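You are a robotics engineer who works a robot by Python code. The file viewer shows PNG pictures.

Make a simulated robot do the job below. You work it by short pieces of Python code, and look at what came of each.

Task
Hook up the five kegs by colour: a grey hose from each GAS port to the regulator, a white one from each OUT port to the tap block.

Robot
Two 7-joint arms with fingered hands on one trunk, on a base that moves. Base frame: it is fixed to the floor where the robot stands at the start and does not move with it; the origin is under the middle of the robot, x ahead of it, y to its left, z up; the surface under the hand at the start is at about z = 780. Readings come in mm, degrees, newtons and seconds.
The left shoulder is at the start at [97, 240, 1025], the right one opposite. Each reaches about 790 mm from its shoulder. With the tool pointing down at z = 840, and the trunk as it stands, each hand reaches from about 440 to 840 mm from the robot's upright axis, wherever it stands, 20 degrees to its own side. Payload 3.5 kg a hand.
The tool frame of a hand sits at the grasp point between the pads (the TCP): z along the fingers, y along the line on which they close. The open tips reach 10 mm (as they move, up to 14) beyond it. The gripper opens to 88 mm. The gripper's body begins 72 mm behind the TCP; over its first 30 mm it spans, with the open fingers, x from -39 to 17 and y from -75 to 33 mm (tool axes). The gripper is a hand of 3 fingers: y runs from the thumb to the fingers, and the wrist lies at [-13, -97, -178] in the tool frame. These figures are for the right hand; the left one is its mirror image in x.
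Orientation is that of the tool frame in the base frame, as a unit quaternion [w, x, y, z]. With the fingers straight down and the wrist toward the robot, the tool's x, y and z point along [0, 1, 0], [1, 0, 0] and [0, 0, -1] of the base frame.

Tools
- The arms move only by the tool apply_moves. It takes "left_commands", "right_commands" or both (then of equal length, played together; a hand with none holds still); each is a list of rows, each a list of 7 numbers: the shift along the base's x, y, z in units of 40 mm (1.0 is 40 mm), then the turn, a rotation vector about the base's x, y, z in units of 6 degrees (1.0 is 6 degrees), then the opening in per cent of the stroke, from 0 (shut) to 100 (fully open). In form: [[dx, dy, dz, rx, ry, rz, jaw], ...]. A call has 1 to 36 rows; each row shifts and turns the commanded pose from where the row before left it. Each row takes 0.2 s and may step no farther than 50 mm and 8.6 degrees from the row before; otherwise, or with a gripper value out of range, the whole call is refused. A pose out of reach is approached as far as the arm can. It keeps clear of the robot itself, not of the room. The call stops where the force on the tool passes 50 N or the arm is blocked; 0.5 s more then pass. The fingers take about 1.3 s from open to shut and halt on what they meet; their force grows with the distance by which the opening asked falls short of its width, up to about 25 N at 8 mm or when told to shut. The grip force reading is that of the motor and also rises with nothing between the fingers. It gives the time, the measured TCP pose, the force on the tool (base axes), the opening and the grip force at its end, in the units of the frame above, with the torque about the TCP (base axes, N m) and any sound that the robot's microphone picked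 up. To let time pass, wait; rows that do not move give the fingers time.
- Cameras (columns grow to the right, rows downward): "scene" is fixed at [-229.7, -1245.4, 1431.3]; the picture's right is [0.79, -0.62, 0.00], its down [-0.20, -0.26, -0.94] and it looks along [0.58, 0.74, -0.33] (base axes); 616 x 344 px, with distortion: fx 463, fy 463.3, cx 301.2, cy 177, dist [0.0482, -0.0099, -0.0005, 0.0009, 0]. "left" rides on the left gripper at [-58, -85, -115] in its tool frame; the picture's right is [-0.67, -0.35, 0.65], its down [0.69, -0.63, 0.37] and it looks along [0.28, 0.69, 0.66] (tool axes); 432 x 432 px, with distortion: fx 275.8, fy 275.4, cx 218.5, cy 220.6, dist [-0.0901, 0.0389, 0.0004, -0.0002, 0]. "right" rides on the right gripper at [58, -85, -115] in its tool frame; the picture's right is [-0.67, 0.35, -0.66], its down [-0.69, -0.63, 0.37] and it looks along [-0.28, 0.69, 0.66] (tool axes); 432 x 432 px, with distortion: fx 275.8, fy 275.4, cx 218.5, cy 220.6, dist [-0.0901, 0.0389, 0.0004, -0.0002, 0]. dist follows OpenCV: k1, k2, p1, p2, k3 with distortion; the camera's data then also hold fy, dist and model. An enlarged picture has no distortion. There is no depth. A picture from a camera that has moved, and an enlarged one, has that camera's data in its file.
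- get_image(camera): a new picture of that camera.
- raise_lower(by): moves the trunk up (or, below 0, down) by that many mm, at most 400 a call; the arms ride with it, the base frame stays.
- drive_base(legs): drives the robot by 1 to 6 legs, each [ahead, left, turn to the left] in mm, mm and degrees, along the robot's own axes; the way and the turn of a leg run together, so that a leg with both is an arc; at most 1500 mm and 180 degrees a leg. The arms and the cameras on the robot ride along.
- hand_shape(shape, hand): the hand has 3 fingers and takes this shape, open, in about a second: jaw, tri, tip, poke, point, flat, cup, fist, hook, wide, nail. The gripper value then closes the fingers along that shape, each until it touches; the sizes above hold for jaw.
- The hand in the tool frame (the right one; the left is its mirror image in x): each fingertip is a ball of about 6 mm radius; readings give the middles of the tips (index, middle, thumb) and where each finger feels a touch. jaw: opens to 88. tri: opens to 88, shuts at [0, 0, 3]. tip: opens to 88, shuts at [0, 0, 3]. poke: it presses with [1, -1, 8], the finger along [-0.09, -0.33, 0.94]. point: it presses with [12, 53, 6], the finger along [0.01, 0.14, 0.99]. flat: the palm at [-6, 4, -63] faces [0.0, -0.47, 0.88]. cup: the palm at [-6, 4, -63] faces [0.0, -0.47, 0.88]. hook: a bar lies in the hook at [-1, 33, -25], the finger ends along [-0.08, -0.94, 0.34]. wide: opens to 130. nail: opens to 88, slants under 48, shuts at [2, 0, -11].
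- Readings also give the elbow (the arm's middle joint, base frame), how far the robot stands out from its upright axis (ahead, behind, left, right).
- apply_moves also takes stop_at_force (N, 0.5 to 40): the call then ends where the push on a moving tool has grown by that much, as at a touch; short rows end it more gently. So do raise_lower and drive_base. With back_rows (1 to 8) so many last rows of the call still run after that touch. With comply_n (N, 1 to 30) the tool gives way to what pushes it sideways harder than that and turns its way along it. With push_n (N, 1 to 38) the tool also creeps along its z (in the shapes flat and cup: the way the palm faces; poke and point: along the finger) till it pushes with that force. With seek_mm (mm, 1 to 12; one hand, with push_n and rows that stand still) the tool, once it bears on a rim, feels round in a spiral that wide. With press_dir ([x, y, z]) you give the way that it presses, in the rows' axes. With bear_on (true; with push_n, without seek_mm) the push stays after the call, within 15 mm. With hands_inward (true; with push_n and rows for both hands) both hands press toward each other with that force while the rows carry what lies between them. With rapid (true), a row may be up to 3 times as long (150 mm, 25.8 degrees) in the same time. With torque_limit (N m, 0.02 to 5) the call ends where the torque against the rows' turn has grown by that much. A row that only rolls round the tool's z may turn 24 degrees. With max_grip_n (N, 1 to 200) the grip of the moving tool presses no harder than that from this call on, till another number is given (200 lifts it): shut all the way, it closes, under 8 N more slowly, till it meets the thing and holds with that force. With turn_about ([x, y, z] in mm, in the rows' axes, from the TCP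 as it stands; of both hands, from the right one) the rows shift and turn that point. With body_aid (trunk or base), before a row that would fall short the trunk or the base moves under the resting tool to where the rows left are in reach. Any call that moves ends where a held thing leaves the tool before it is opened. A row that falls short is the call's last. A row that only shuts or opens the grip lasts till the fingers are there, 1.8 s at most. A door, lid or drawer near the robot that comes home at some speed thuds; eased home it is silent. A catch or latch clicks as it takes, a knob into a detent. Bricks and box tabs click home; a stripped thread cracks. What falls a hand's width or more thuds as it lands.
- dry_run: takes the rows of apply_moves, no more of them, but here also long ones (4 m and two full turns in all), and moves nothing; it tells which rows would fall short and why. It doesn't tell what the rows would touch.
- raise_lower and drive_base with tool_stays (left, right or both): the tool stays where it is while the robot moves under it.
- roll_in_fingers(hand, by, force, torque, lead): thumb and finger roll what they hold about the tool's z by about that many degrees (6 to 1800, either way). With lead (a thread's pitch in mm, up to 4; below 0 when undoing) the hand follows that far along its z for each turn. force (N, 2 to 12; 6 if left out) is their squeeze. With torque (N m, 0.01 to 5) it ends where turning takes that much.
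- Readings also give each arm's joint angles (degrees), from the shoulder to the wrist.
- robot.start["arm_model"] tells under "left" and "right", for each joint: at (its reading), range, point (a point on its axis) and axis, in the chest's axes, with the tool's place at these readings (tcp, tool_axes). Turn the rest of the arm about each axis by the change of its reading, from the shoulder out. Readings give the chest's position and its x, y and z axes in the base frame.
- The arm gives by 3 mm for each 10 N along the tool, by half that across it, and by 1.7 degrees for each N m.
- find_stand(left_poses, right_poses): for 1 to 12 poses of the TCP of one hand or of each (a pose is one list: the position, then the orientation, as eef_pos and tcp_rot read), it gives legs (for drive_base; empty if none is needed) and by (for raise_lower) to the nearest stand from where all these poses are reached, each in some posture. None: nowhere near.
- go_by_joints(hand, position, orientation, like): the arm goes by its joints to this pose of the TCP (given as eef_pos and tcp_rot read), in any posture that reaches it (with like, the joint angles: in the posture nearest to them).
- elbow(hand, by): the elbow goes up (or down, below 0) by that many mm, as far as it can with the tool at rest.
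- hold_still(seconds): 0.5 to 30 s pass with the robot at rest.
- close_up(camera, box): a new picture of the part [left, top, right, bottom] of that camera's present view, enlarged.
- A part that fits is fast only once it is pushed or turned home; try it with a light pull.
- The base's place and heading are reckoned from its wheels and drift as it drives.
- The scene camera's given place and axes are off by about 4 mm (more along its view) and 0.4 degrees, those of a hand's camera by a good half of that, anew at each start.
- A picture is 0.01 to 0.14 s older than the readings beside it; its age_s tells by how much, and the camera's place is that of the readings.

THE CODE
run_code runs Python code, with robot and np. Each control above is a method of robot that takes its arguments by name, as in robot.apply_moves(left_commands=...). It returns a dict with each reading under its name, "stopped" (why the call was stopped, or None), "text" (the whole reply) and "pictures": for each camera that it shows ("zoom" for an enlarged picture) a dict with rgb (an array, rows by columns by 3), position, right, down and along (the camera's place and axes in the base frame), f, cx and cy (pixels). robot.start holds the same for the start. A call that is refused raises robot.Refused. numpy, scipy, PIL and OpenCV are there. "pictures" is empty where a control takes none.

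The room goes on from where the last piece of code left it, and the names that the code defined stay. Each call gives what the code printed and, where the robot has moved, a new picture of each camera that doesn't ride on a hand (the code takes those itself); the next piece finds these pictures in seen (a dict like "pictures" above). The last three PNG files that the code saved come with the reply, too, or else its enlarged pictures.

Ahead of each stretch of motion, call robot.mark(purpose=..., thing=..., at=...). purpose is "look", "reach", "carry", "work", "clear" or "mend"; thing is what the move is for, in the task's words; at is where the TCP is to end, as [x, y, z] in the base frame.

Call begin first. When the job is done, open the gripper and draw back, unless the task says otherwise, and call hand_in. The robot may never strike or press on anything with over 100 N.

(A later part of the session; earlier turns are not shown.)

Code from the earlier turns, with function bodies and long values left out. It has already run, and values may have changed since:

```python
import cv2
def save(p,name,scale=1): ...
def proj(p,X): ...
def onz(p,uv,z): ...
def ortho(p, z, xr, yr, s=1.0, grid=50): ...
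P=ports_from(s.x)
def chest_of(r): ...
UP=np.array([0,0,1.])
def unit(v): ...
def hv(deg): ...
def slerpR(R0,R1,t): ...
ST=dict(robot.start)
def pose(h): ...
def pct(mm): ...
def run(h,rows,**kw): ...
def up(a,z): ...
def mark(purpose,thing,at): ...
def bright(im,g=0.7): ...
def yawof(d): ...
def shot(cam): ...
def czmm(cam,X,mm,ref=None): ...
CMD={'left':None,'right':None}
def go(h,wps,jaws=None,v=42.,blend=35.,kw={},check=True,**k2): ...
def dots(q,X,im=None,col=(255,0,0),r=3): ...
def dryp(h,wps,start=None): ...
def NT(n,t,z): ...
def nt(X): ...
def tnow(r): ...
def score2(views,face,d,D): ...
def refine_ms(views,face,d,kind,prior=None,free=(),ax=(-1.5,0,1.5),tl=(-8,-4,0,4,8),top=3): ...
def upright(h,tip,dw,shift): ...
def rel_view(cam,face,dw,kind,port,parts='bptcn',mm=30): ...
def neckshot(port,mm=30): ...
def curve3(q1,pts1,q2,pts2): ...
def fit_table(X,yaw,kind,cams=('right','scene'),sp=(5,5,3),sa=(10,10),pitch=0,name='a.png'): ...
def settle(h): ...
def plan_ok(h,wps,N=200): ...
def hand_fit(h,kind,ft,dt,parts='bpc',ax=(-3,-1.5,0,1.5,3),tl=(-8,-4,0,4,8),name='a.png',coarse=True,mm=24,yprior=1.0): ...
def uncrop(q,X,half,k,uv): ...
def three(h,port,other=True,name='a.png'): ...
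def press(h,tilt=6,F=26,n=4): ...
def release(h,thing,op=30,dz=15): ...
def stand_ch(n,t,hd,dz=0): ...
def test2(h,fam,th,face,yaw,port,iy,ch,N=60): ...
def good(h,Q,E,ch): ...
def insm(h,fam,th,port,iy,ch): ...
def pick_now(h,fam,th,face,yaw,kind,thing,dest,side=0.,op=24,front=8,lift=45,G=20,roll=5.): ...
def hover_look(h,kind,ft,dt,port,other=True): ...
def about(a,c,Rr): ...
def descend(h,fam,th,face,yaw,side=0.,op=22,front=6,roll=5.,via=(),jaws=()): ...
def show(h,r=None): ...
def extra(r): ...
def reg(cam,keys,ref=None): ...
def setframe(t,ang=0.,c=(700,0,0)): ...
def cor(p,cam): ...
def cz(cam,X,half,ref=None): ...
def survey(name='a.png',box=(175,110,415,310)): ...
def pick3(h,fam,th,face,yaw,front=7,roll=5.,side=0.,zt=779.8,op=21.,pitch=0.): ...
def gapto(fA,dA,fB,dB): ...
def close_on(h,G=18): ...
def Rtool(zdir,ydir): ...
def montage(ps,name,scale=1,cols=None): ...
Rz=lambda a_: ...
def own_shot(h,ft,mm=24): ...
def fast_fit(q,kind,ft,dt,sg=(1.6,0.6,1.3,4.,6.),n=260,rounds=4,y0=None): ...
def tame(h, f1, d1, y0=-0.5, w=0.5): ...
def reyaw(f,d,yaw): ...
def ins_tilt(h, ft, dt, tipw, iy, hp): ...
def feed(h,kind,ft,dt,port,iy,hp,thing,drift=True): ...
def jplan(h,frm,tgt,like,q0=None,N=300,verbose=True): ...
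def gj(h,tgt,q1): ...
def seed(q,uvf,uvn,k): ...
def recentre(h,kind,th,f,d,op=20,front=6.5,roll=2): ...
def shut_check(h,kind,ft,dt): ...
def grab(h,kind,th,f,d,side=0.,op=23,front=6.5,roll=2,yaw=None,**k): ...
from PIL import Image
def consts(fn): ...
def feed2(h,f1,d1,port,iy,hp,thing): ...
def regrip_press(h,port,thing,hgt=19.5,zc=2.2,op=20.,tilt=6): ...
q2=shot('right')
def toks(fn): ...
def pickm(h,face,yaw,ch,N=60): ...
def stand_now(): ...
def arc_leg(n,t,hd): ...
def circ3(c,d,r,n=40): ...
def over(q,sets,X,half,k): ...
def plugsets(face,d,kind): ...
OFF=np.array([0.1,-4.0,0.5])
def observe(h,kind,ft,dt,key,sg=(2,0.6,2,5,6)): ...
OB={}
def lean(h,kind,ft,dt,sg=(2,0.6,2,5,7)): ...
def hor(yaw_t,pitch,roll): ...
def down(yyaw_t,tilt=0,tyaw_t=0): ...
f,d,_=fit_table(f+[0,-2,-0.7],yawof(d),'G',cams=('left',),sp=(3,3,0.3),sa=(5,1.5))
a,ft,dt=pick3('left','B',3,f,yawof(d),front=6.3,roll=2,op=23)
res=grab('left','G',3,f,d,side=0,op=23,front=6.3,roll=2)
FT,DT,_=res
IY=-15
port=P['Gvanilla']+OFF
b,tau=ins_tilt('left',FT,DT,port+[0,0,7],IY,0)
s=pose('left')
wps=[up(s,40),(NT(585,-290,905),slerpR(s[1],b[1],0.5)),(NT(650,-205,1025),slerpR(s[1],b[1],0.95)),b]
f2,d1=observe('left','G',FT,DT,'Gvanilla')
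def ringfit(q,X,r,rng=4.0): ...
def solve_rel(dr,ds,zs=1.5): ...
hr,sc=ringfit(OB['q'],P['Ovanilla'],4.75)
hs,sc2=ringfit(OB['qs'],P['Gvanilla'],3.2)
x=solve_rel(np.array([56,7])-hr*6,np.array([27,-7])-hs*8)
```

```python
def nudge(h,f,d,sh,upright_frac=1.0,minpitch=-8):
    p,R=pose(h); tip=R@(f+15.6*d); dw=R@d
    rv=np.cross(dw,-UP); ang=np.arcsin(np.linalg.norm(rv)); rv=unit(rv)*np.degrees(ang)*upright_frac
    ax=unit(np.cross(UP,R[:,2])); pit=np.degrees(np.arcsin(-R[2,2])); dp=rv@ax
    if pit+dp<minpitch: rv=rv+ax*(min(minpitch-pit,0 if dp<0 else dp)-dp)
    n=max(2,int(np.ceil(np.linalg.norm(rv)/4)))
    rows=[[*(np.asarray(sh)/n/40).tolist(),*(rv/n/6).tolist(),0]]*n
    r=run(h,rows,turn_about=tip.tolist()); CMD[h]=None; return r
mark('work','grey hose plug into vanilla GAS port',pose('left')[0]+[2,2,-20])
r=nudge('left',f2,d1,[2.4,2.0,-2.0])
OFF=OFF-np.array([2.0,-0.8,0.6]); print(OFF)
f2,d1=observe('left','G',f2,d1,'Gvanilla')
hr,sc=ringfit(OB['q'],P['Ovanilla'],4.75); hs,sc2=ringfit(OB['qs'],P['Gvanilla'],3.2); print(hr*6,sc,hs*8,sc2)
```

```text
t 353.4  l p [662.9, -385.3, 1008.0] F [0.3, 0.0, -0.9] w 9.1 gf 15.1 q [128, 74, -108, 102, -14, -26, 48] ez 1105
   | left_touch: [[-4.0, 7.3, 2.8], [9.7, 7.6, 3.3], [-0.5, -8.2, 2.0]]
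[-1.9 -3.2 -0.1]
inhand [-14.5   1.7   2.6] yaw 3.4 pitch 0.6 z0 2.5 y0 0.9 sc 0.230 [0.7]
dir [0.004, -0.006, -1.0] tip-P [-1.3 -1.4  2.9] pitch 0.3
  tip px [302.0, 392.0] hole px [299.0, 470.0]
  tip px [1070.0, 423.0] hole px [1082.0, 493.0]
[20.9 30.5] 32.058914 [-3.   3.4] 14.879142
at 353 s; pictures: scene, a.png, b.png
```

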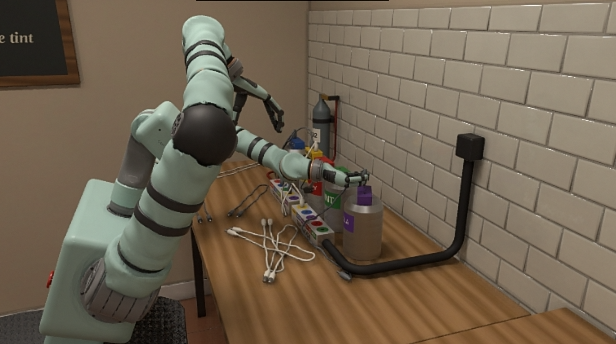

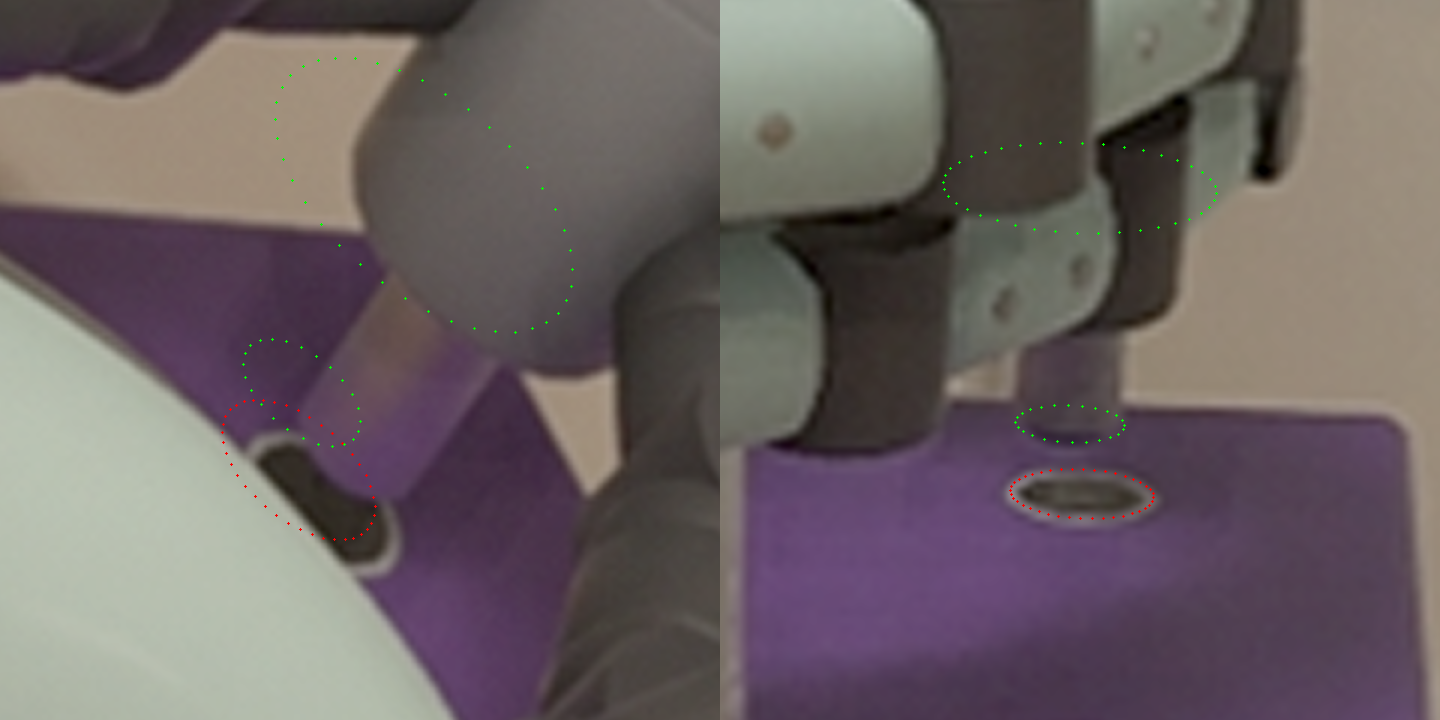

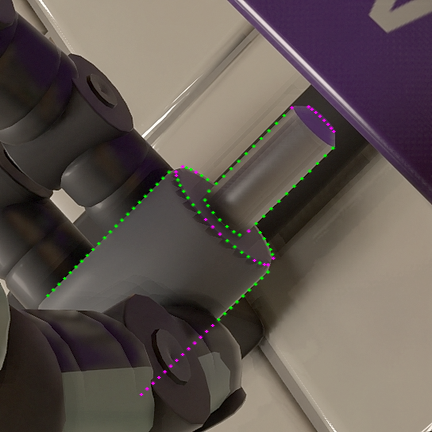

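```python
def plunge(h,sh,gap,F=5):
    z0=pose(h)[0][2]
    rows=[[sh[0]/40,sh[1]/40,-max(gap-2.5,0)/40,0,0,0,0],[0,0,-2.5/40,0,0,0,0]]+[[0,0,-2.7/40,0,0,0,0]]*4
    r=run(h,rows,stop_at_force=F); CMD[h]=None
    d=z0-pose(h)[0][2]-gap; print('depth %.1f'%d); return d
d=plunge('left',[0.9,-0.2],4.1)
if d>7:
    sn=press('left'); print('snap',sn)
    if sn: release('left','grey hose plug in vanilla GAS')
three('left',port)
```

```text
t 355.4 stopped in row 6 (left hand): the force on the tool changed by as much as was asked; the commanded pose now lies on the row's line, as far along as the tool got l p [664.9, -385.4, 996.4] F [-0.2, -1.4, -2.2] w 9.1 gf 15.0 q [126, 74, -108, 102, -17, -27, 50] ez 1099
   | left_touch: [[-4.9, 8.3, 2.3], [10.3, 7.4, 2.6], [0.2, -7.0, 1.9]]
depth 7.5
t 357.1  l p [662.4, -386.1, 982.6] F [2.9, -1.4, 23.3] w 6.4 gf 25.2 q [127, 73, -110, 101, -13, -24, 49] ez 1106
   | left_touch: [[-2.1, 7.0, 3.3], [9.8, 7.2, 2.4], [3.6, -7.5, 1.8]]
   | heard: snap
[[-3.1, 9.9, 3.1], [10.0, 10.3, 2.9], [4.3, -11.0, 2.0]]
snap True
t 358.1  l p [663.6, -384.7, 988.7] F [-0.1, -0.4, -0.3] w 33.5 gf 0.0 q [130, 73, -112, 101, -10, -22, 47] ez 1113
at 358 s; pictures: scene, a.png
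```

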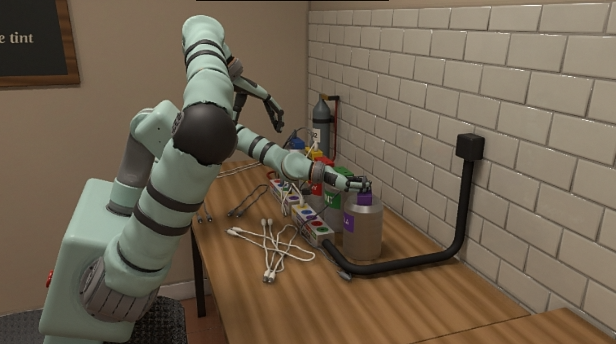

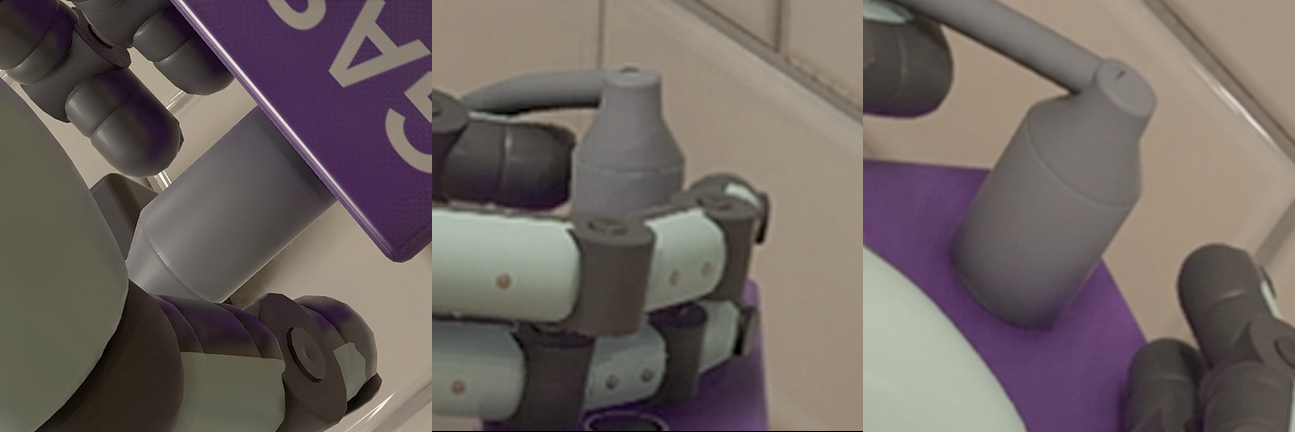

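```python
save(czmm('scene',NT(620,-160,860),220),'a.png',2); save(czmm('right',NT(600,-230,790),200),'b.png',2); save({'rgb':bright(shot('left')['rgb'])},'c.png',2)
```

```text
at 358 s; pictures: a.png, b.png, c.png
```

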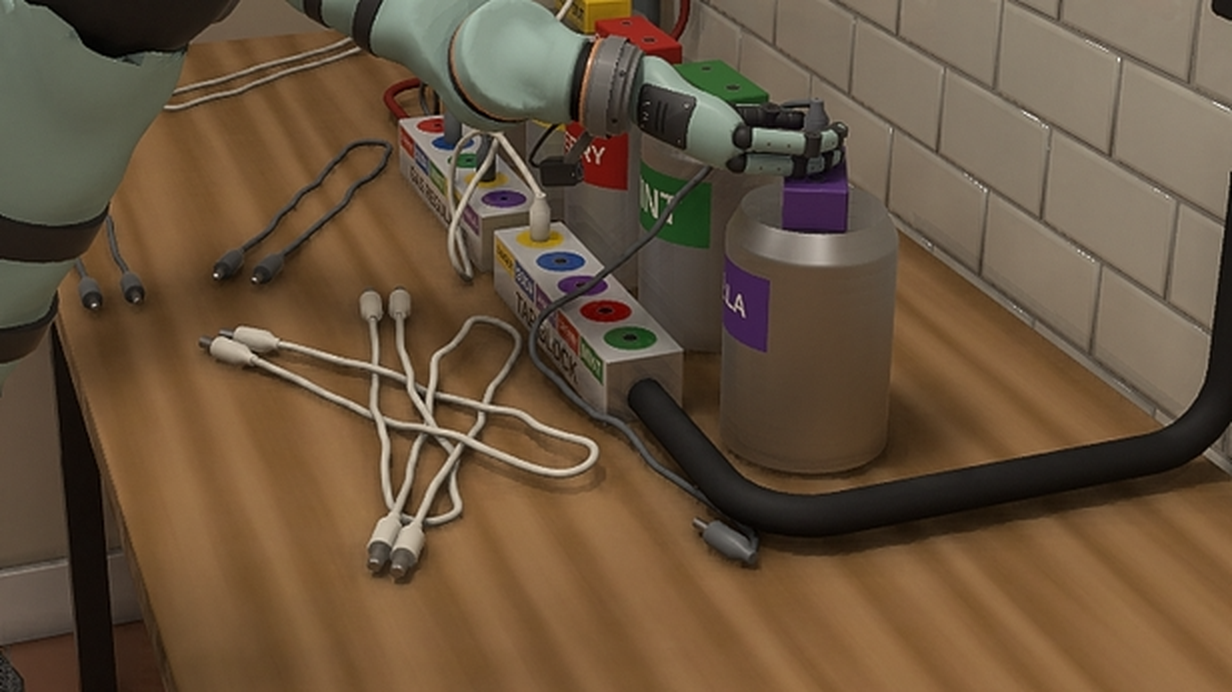

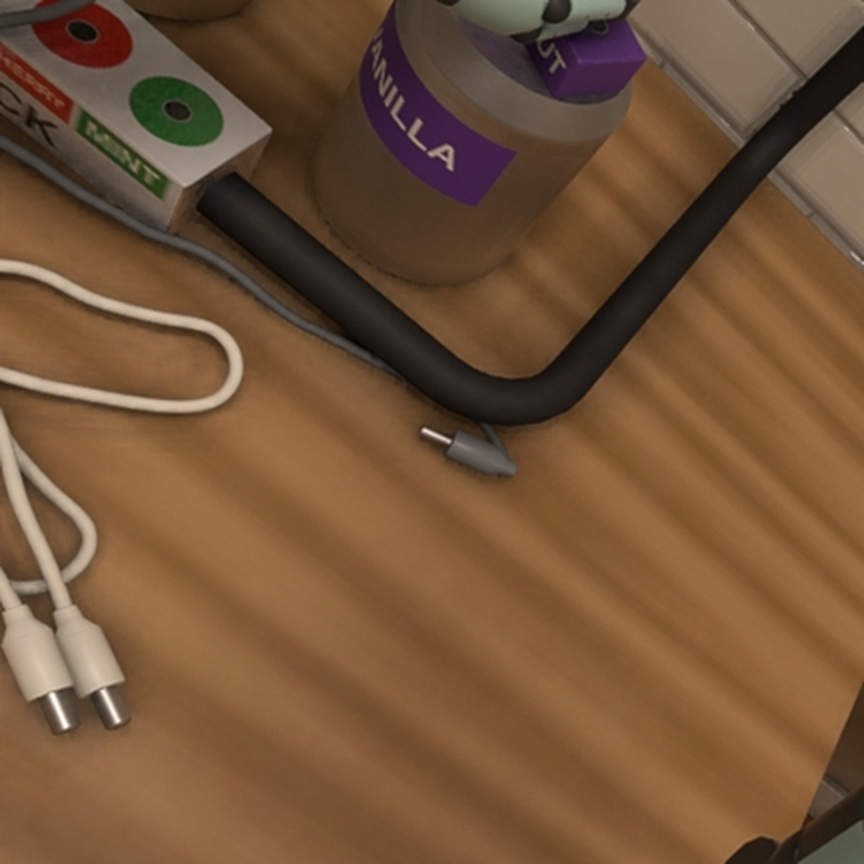

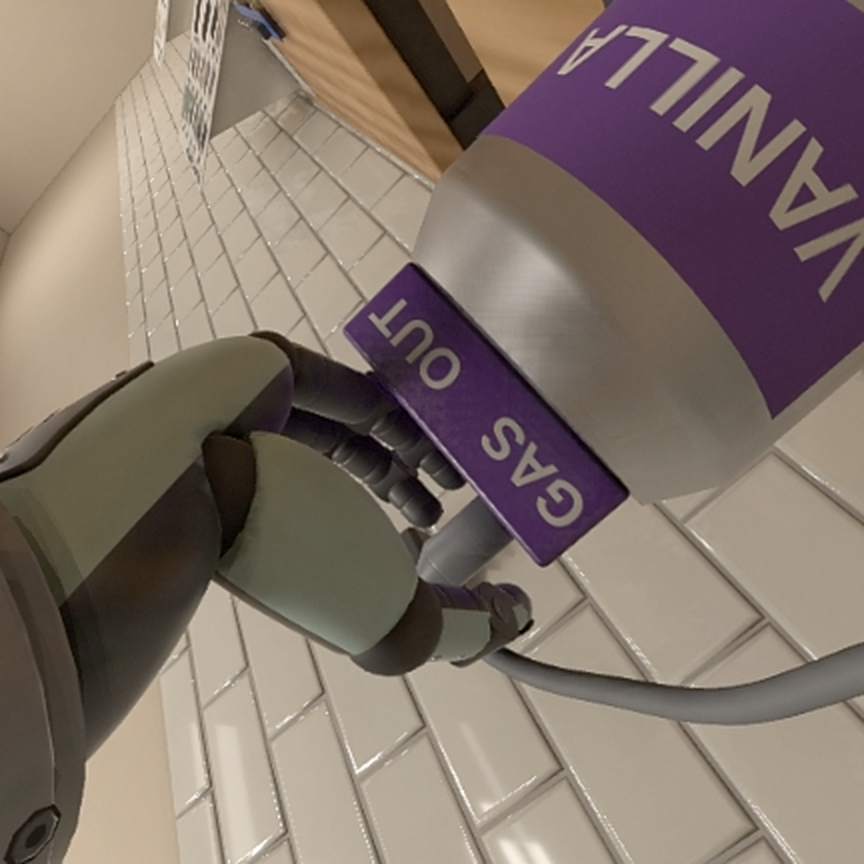

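```python
qr=czmm('right',NT(600,-230,790),200)
sd=seed(qr,(450,441),(512,466),2); print(sd)
f,d,_=fit_table(sd[0],sd[1],'G',cams=('right','scene'))
q=czmm('right',f,60)
def sv(o,n): Image.fromarray(np.asarray(o).astype(np.uint8)).save(n)
o1=ortho(q,785,(f[0]-50,f[0]+50),(f[1]-60,f[1]+40),s=6,grid=10); o2=ortho(q,805,(f[0]-50,f[0]+50),(f[1]-60,f[1]+40),s=6,grid=10)
sv(np.concatenate([bright(np.asarray(o1)),bright(np.asarray(o2))],1),'b.png')
a,ft,dt=pick3('left','B',4,f,yawof(d),front=6.5,roll=2,op=22)
for T in ([-5,17,3],[9,17,3],[0,-17,3],[0,-30,-15],[0,-36,-30]): print(a[0]+a[1]@np.array(T))
print(pickm('left',f[:2],yawof(d),chest_of(ST)))
```

```text
(array([ 514. , -462.4,  788. ]), 91.41475116790106)
plug [ 513.4 -461.8  788.2] nt [ 633.9 -274.   788.2] yaw 88.7 pitch 0.2 sc 0.52
[ 495.6 -467.9  788.9]
[ 495.2 -481.9  787.9]
[ 529.4 -473.7  787.3]
[ 543.  -475.2  804.8]
[ 549.5 -476.4  819.6]
-1
at 358 s; pictures: a.png, b.png
```

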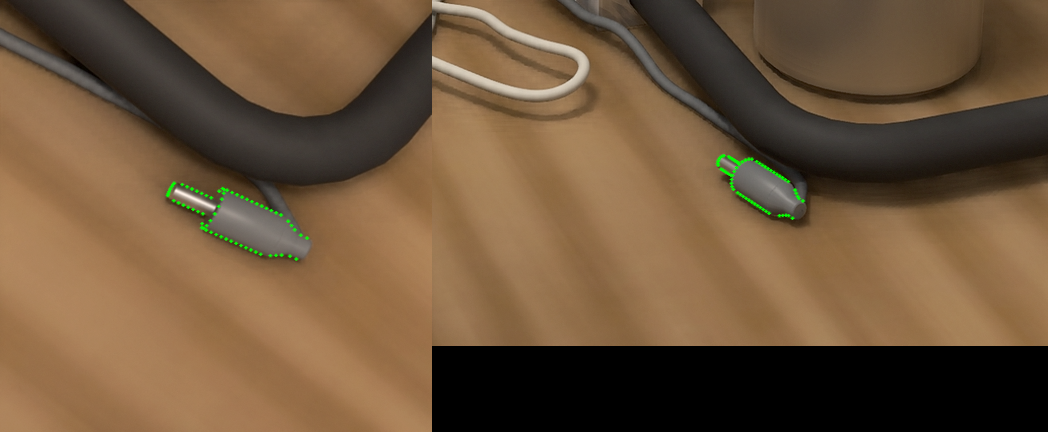

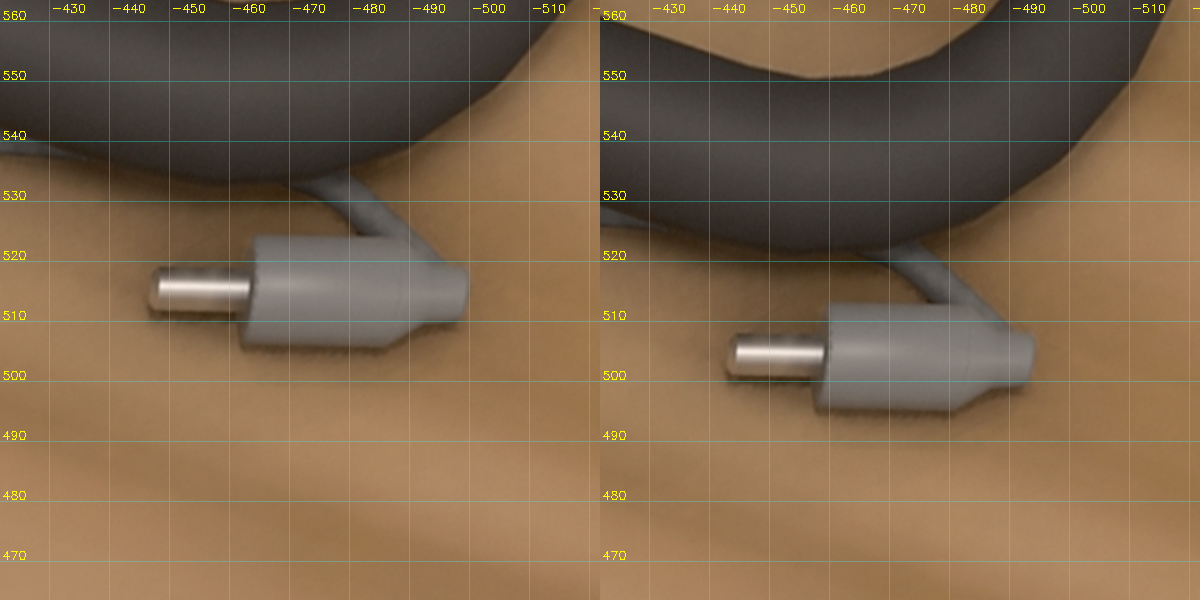

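```python
Rg=down(-8,18,0); H=NT(618,-135,795)
s=pose('left'); pre=(H-Rg[:,2]*60,Rg)
wps=[(s[0]-hv(IY)*65+UP*5,s[1]),(NT(620,-160,945),slerpR(s[1],Rg,0.5)),pre]
w2=[(H,Rg),(NT(575,-150,830),Rg),(NT(550,-280,950),down(-15,35,-10)),(NT(530,-380,1020),down(-20,45,-20)),(NT(570,-310,900),down(-15,30,-10)),(NT(605,-225,815),Rg)]
print(dryp('left',wps)); print(dryp('left',wps+w2))
mark('mend','grey vanilla hose, to draw its plug away from the pipe',H)
r=go('left',wps,jaws=[pct(32),pct(24),pct(18)])
qs=czmm('scene',H,120); qr=czmm('right',H,120); ql=czmm('left',H,120)
save(dots(qs,H) if 0 else qs,'a.png',2); save(qr,'b.png',2); save(ql,'c.png',2)
```

```text
v 42 15 every row is in reach
left fingertips at the last pose, as now bent (base frame): [[544.0, -336.0, 856.0], [548.0, -321.0, 855.0], [504.0, -311.0, 842.0]]
True
v 42 30 every row is in reach
left fingertips at the last pose, as now bent (base frame): [[520.0, -423.0, 818.0], [524.0, -408.0, 818.0], [480.0, -398.0, 804.0]]
True
t 362.0  l p [526.2, -320.7, 850.9] F [0.1, -0.7, -0.9] w 19.4 gf 0.0 q [128, 77, -108, 129, 58, -72, 116] ez 1106
   err [ 1.1 -1.6 -1.2] ang 0.45 rows 17
at 362 s; pictures: scene, a.png, b.png, c.png
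```

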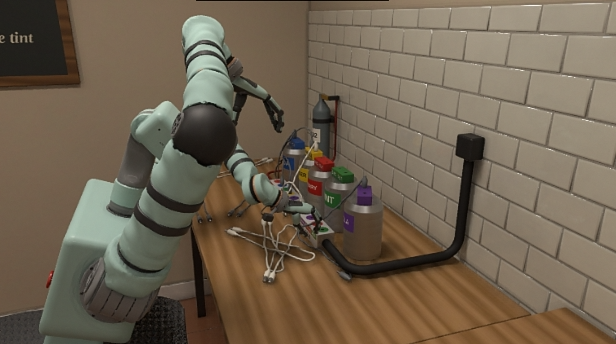

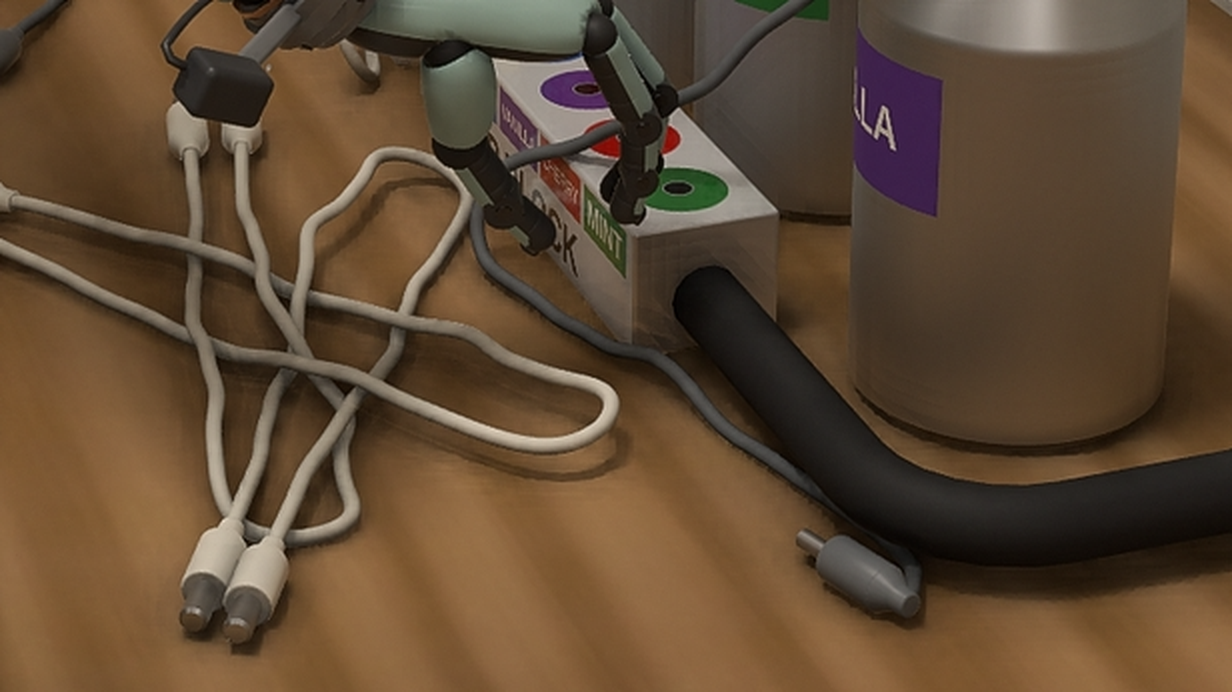

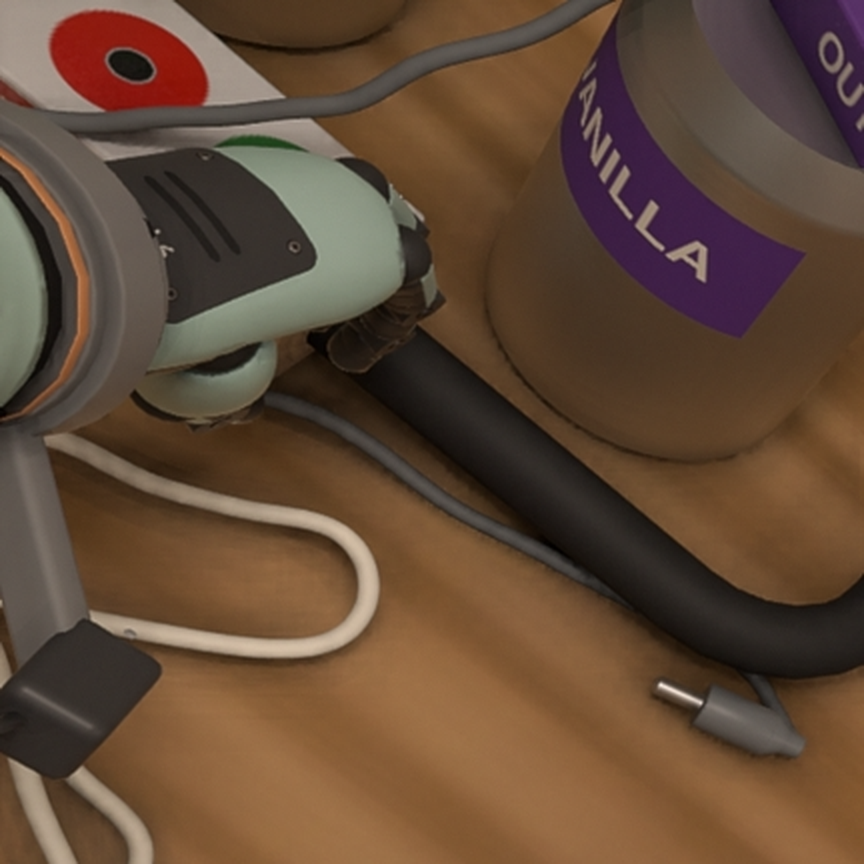

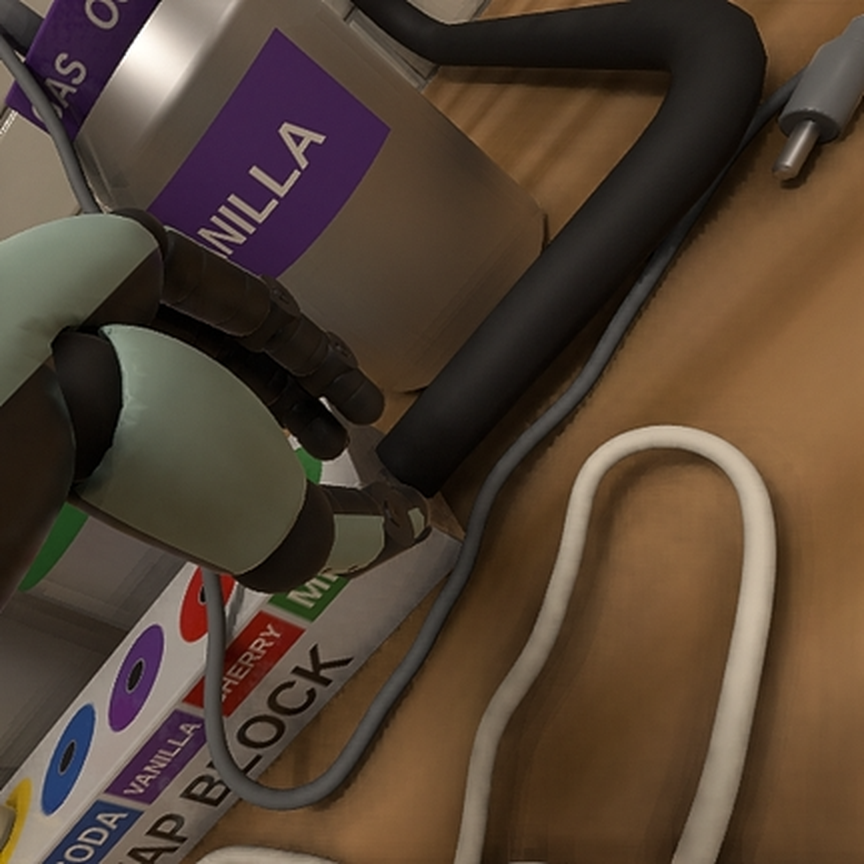

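```python
ps=np.array([(476,205),(480,250),(505,280),(550,312),(600,342),(640,352),(665,364),(690,395),(720,428),(770,458),(810,485)])/2
pl=np.array([(214,700),(225,765),(270,798),(325,788),(370,728),(420,650),(460,575),(485,495),(525,440),(580,390),(620,320),(660,260)])/2
for c in curve3(qs,ps,ql,pl): print(c)
print('white',[nt(onz(qr,np.array(u)/2,795)).round() for u in [(150,472),(230,505),(320,520),(368,590)]])
print('pipe edge',[nt(onz(ql,np.array(u)/2,795)).round() for u in [(432,495),(520,405),(620,290)]], [nt(onz(qr,np.array(u)/2,800)).round() for u in [(362,388),(480,485),(600,580)]])
print('block corner',nt(onz(qs,(633/2,235/2),830.8)),nt(onz(ql,(462/2,540/2),779.8)))
```

```text
[array([595., -36., 809.])]
[array([595., -41., 793.]), array([584., -72., 808.]), array([583., -75., 809.])]
[array([604., -46., 782.]), array([595., -70., 794.]), array([ 582., -109.,  816.])]
[array([640.,   5., 737.]), array([638.,  -0., 740.]), array([609., -79., 784.])]
[array([682.,  60., 690.]), array([ 618., -106.,  783.]), array([ 590., -180.,  826.])]
[array([718., 107., 655.]), array([ 625., -128.,  789.]), array([ 611., -163.,  809.])]
[array([742., 138., 629.]), array([ 632., -132.,  785.]), array([ 626., -147.,  794.])]
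[array([763., 160., 599.]), array([ 652., -107.,  757.]), array([ 626., -170.,  794.])]
[array([789., 187., 564.]), array([674., -86., 728.]), array([ 634., -179.,  785.])]
[array([845., 254., 502.]), array([696., -82., 709.]), array([ 654., -176.,  768.])]
[array([891., 309., 448.]), array([715., -77., 692.]), array([ 671., -173.,  752.])]
white [array([ 578., -124.,  795.]), array([ 585., -143.,  795.]), array([ 598., -160.,  795.]), array([ 590., -183.,  795.])]
pipe edge [array([ 641., -122.,  795.]), array([ 639., -163.,  795.]), array([ 641., -209.,  795.])] [array([ 639., -139.,  800.]), array([ 638., -182.,  800.]), array([ 639., -226.,  800.])]
block corner [ 624.6 -119.7  830.8] [ 633.4 -116.7  779.8]
at 362 s; pictures: none, as the robot has not moved
```

```python
def lenpose(f,d,op=62):
    yw=yawof(d); Rl=down(yw+180+18.6); c=f-hv(yw)*(35.5-15.6)/2
    p=c-Rl[:,0]*1.5-Rl[:,1]*0.0; p[2]=779.8+10.3
    return (p,Rl)
fl=f+np.array([0,-2,0]); g=lenpose(fl,d); pre=up(g,48)
s=pose('left')
wps=[(NT(610,-215,865),slerpR(s[1],g[1],0.5)),pre]
end=(np.r_[NT(565,-300,0)[:2],g[0][2]+0.5],Rz(58)@g[1])
print(dryp('left',wps+[g,end]))
mark('mend','grey vanilla plug, to slide it away from the pipe',g[0])
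r=go('left',wps,jaws=[pct(45),pct(63)])
f,d,_=fit_table(fl,yawof(d),'G',cams=('left',),sp=(3,3,0.3),sa=(4,1.5))
g=lenpose(f,d)
q=czmm('right',f,70); T=np.array([g[0]+g[1]@np.array(v) for v in ([-5,37,3],[9,37,3],[0,-37,3])])
save({'rgb':dots(czmm('left',f,70),T)},'b.png',1.5)
```

```text
v 42 17 every row is in reach
left fingertips at the last pose, as now bent (base frame): [[450.0, -478.0, 787.0], [457.0, -466.0, 787.0], [426.0, -457.0, 788.0]]
True
t 365.2  l p [514.9, -475.4, 837.5] F [1.3, -0.4, -1.2] w 62.7 gf 0.0 q [118, 51, -93, 82, 133, -52, -10] ez 1064
   err [ 3.2 -1.7 -0.6] ang 0.48 rows 11
plug [ 514.5 -463.9  787.8] nt [ 635.6 -275.6  787.8] yaw 88.7 pitch -1.4 sc 0.48
at 365 s; pictures: scene, a.png, b.png
```

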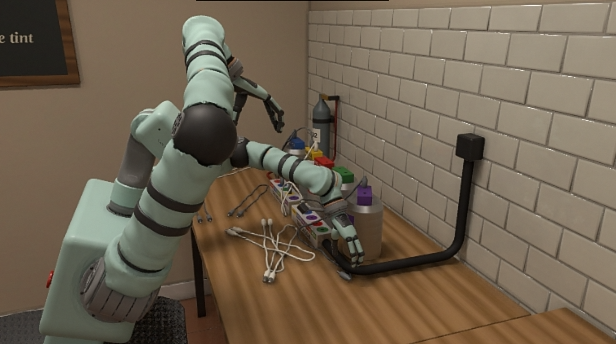

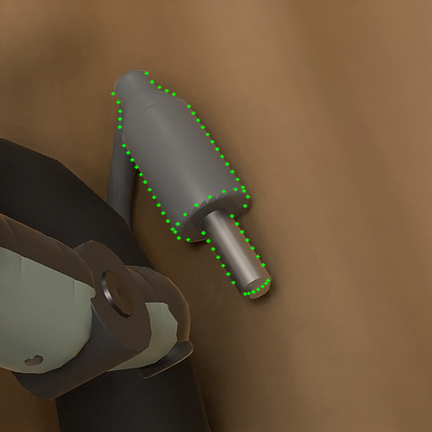

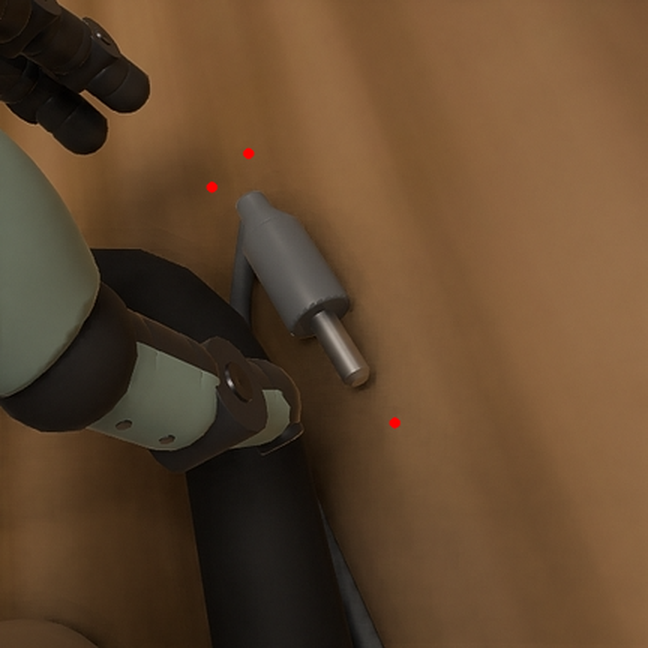

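```python
g=lenpose(f+[-0.6,0.8,0],d); CMD['left']=None
r=go('left',[up(g,4)],v=22,jaws=[pct(63)])
p,R=pose('left'); e=g[0]-p
r=run('left',[[e[0]*0.7/40,e[1]*0.7/40,-2/40,0,0,0,pct(63)],[0,0,(e[2]+2)/40,0,0,0,pct(63)]],stop_at_force=4); CMD['left']=None
r=run('left',[[0,0,0,0,0,0,pct(38)]],max_grip_n=5); CMD['left']=None
w=ST['left_grip_width']; print(w,ST['left_grip_force'])
save(czmm('left',f,60),'a.png',1.5)
if 40<w<53 and ST['left_grip_force']>3:
    s=pose('left'); end=(np.r_[NT(565,-300,0)[:2],s[0][2]+1.0],Rz(58)@s[1])
    mid=(s[0]*0.55+end[0]*0.45+[0,0,0.8],Rz(12)@s[1])
    mark('mend','grey vanilla plug, to slide it away from the pipe',end[0])
    r=go('left',[mid,end],v=20,jaws=[pct(38),pct(38)])
    save(czmm('left',end[0],70),'b.png',1.5)
```

```text
t 366.2  l p [509.2, -470.6, 794.2] F [0.0, 0.6, 0.6] w 62.8 gf 0.0 q [113, 50, -93, 82, 129, -47, -12] ez 1041
   err [-3.   2.4  0.1] ang 0.26 rows 2
t 367.1  l p [511.1, -473.9, 790.7] F [-0.3, -0.4, 0.4] w 62.8 gf 0.2 q [112, 50, -93, 81, 129, -47, -12] ez 1035
t 368.2  l p [511.3, -473.8, 790.8] F [0.4, -0.8, -0.3] w 43.6 gf 4.9 q [112, 50, -93, 81, 129, -47, -12] ez 1035
   | left_touch: [[-1.1, 23.3, 2.8], [7.1, 25.8, 3.2], [-0.1, -24.3, 3.0]]
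43.6 4.9
t 372.2  l p [439.4, -464.1, 790.1] F [0.9, 0.5, 0.3] w 42.7 gf 5.1 q [142, 41, -122, 112, 78, -53, 118] ez 1152
   | left_touch: [[-0.8, 21.5, 2.7], [8.5, 26.2, 2.9], [-0.4, -23.2, 2.2]]
   err [-0.4  0.4 -1.7] ang 0.38 rows 18
at 372 s; pictures: scene, a.png, b.png
```

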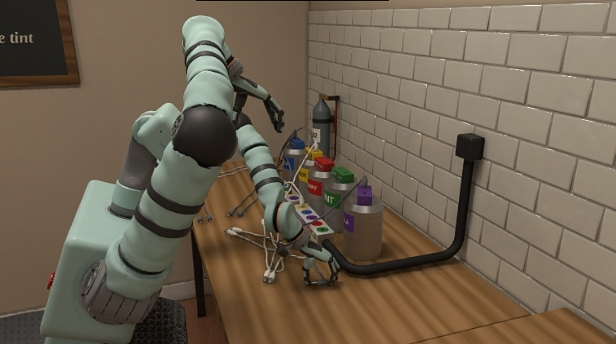

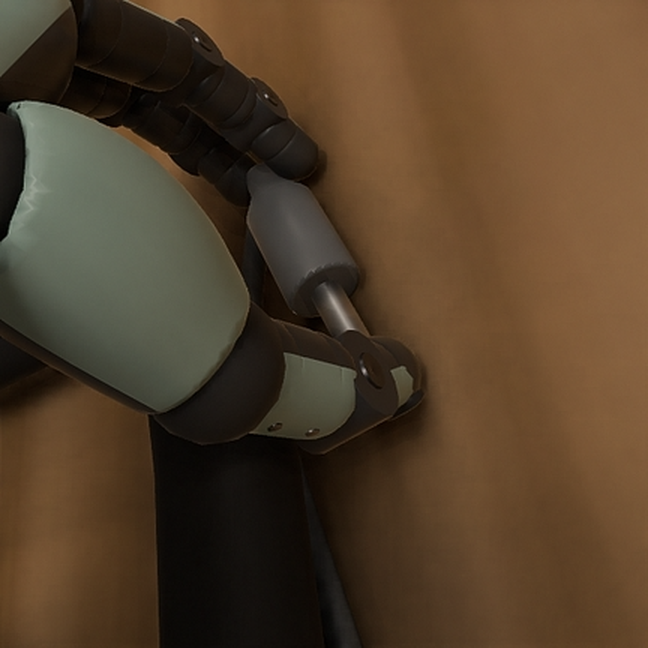

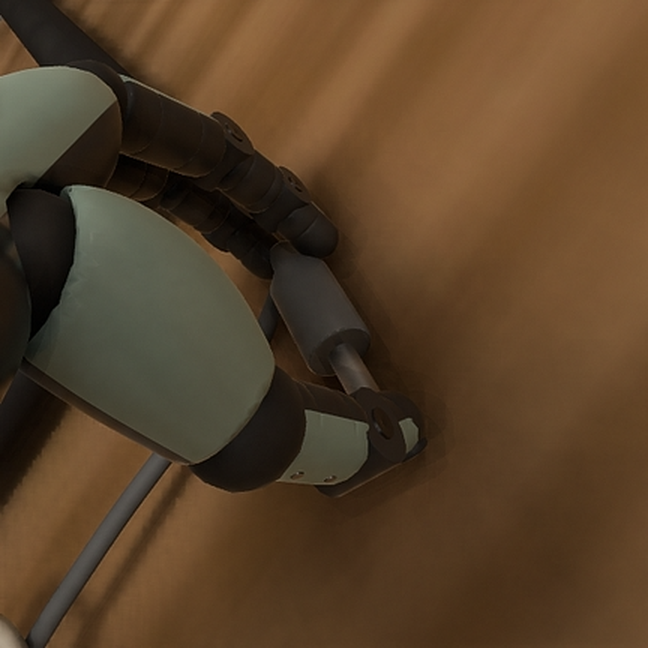

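```python
s=pose('left'); yw=yawof(-s[1][:,1]); f0=np.r_[(s[0]+hv(yw)*9+s[1][:,0]*1.5)[:2],788]; print(f0,yw)
a,ft,dt=pick3('left','B',4,f0,yw,front=6.5,roll=2,op=23)
mark('reach','other plug of the vanilla grey hose',a[0])
r=run('left',[[0,0,0,0,0,0,pct(52)],[0,0,2/40,0,0,0,pct(60)]]); CMD['left']=None
r=go('left',[(s[0]+[0,0,28],s[1]),up(a,40)],jaws=[pct(58),pct(27)],blend=12)
f,d,_=fit_table(f0,yw,'G',cams=('left',),sp=(5,5,0.3),sa=(12,1.5))
q=czmm('left',f-d*12,60); sv(ortho(q,786,(f[0]-30,f[0]+70),(f[1]-50,f[1]+50),s=6,grid=10),'b.png')
save(czmm('scene',NT(600,-160,830),200),'c.png',2)
```

```text
[ 432.7 -457.9  788. ] 146.71812142358814
t 373.5  l p [440.3, -464.1, 793.1] F [0.0, 0.9, -0.4] w 58.6 gf 0.1 q [142, 41, -122, 112, 79, -53, 117] ez 1154
t 377.0  l p [440.7, -465.4, 831.4] F [-0.5, 0.7, -0.4] w 27.8 gf 0.1 q [109, 48, -78, 81, 150, -76, -31] ez 1017
   err [-1.4 -0.6  0.5] ang 0.38 rows 15
plug [ 429.  -455.7  787.8] nt [ 551.9 -295.1  787.8] yaw 150.0 pitch -0.9 sc 0.47
at 377 s; pictures: scene, a.png, b.png, c.png
```

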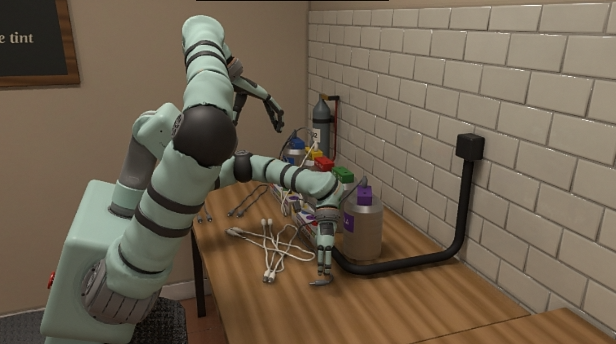

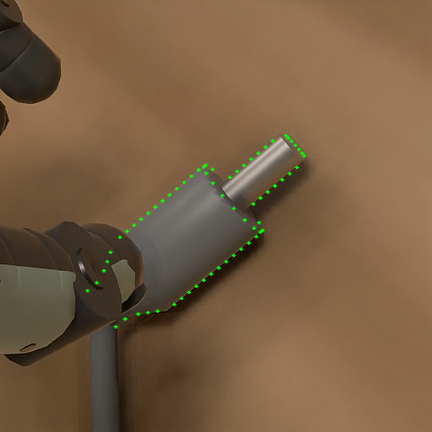

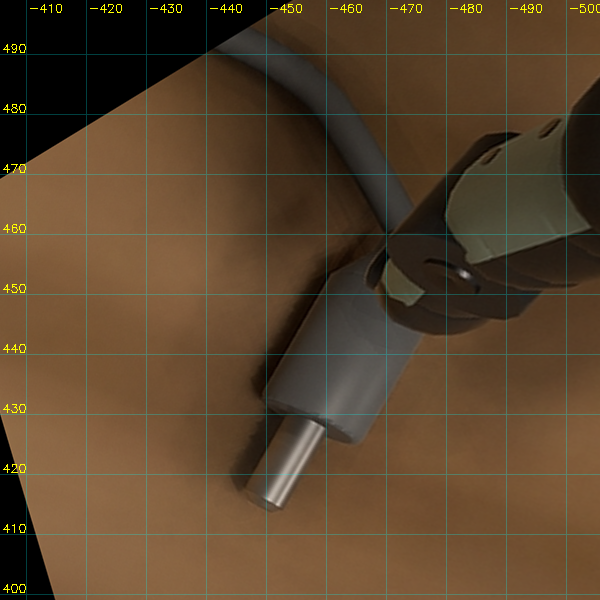

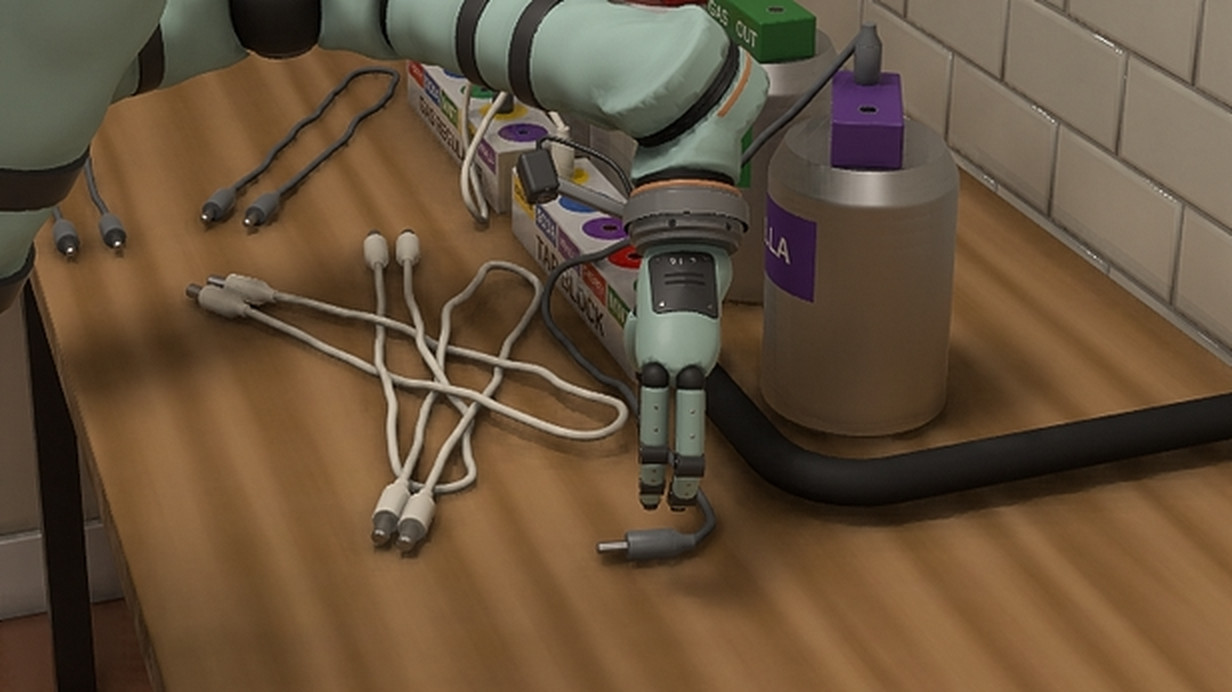

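```python
X=NT(630,170,850)
qs=czmm('scene',X,110); save(qs,'a.png',2)
uv=proj(q2,X[None])[0]; print(uv)
im=over(q2,[],X,55,8); sv(im,'b.png'); print(int(uv[0]-55),int(uv[1]-55))
save({'rgb':bright(shot('left')['rgb'])},'c.png',1.5)
```

```text
[191.7 296.4]
136 241
at 377 s; pictures: a.png, b.png, c.png
```

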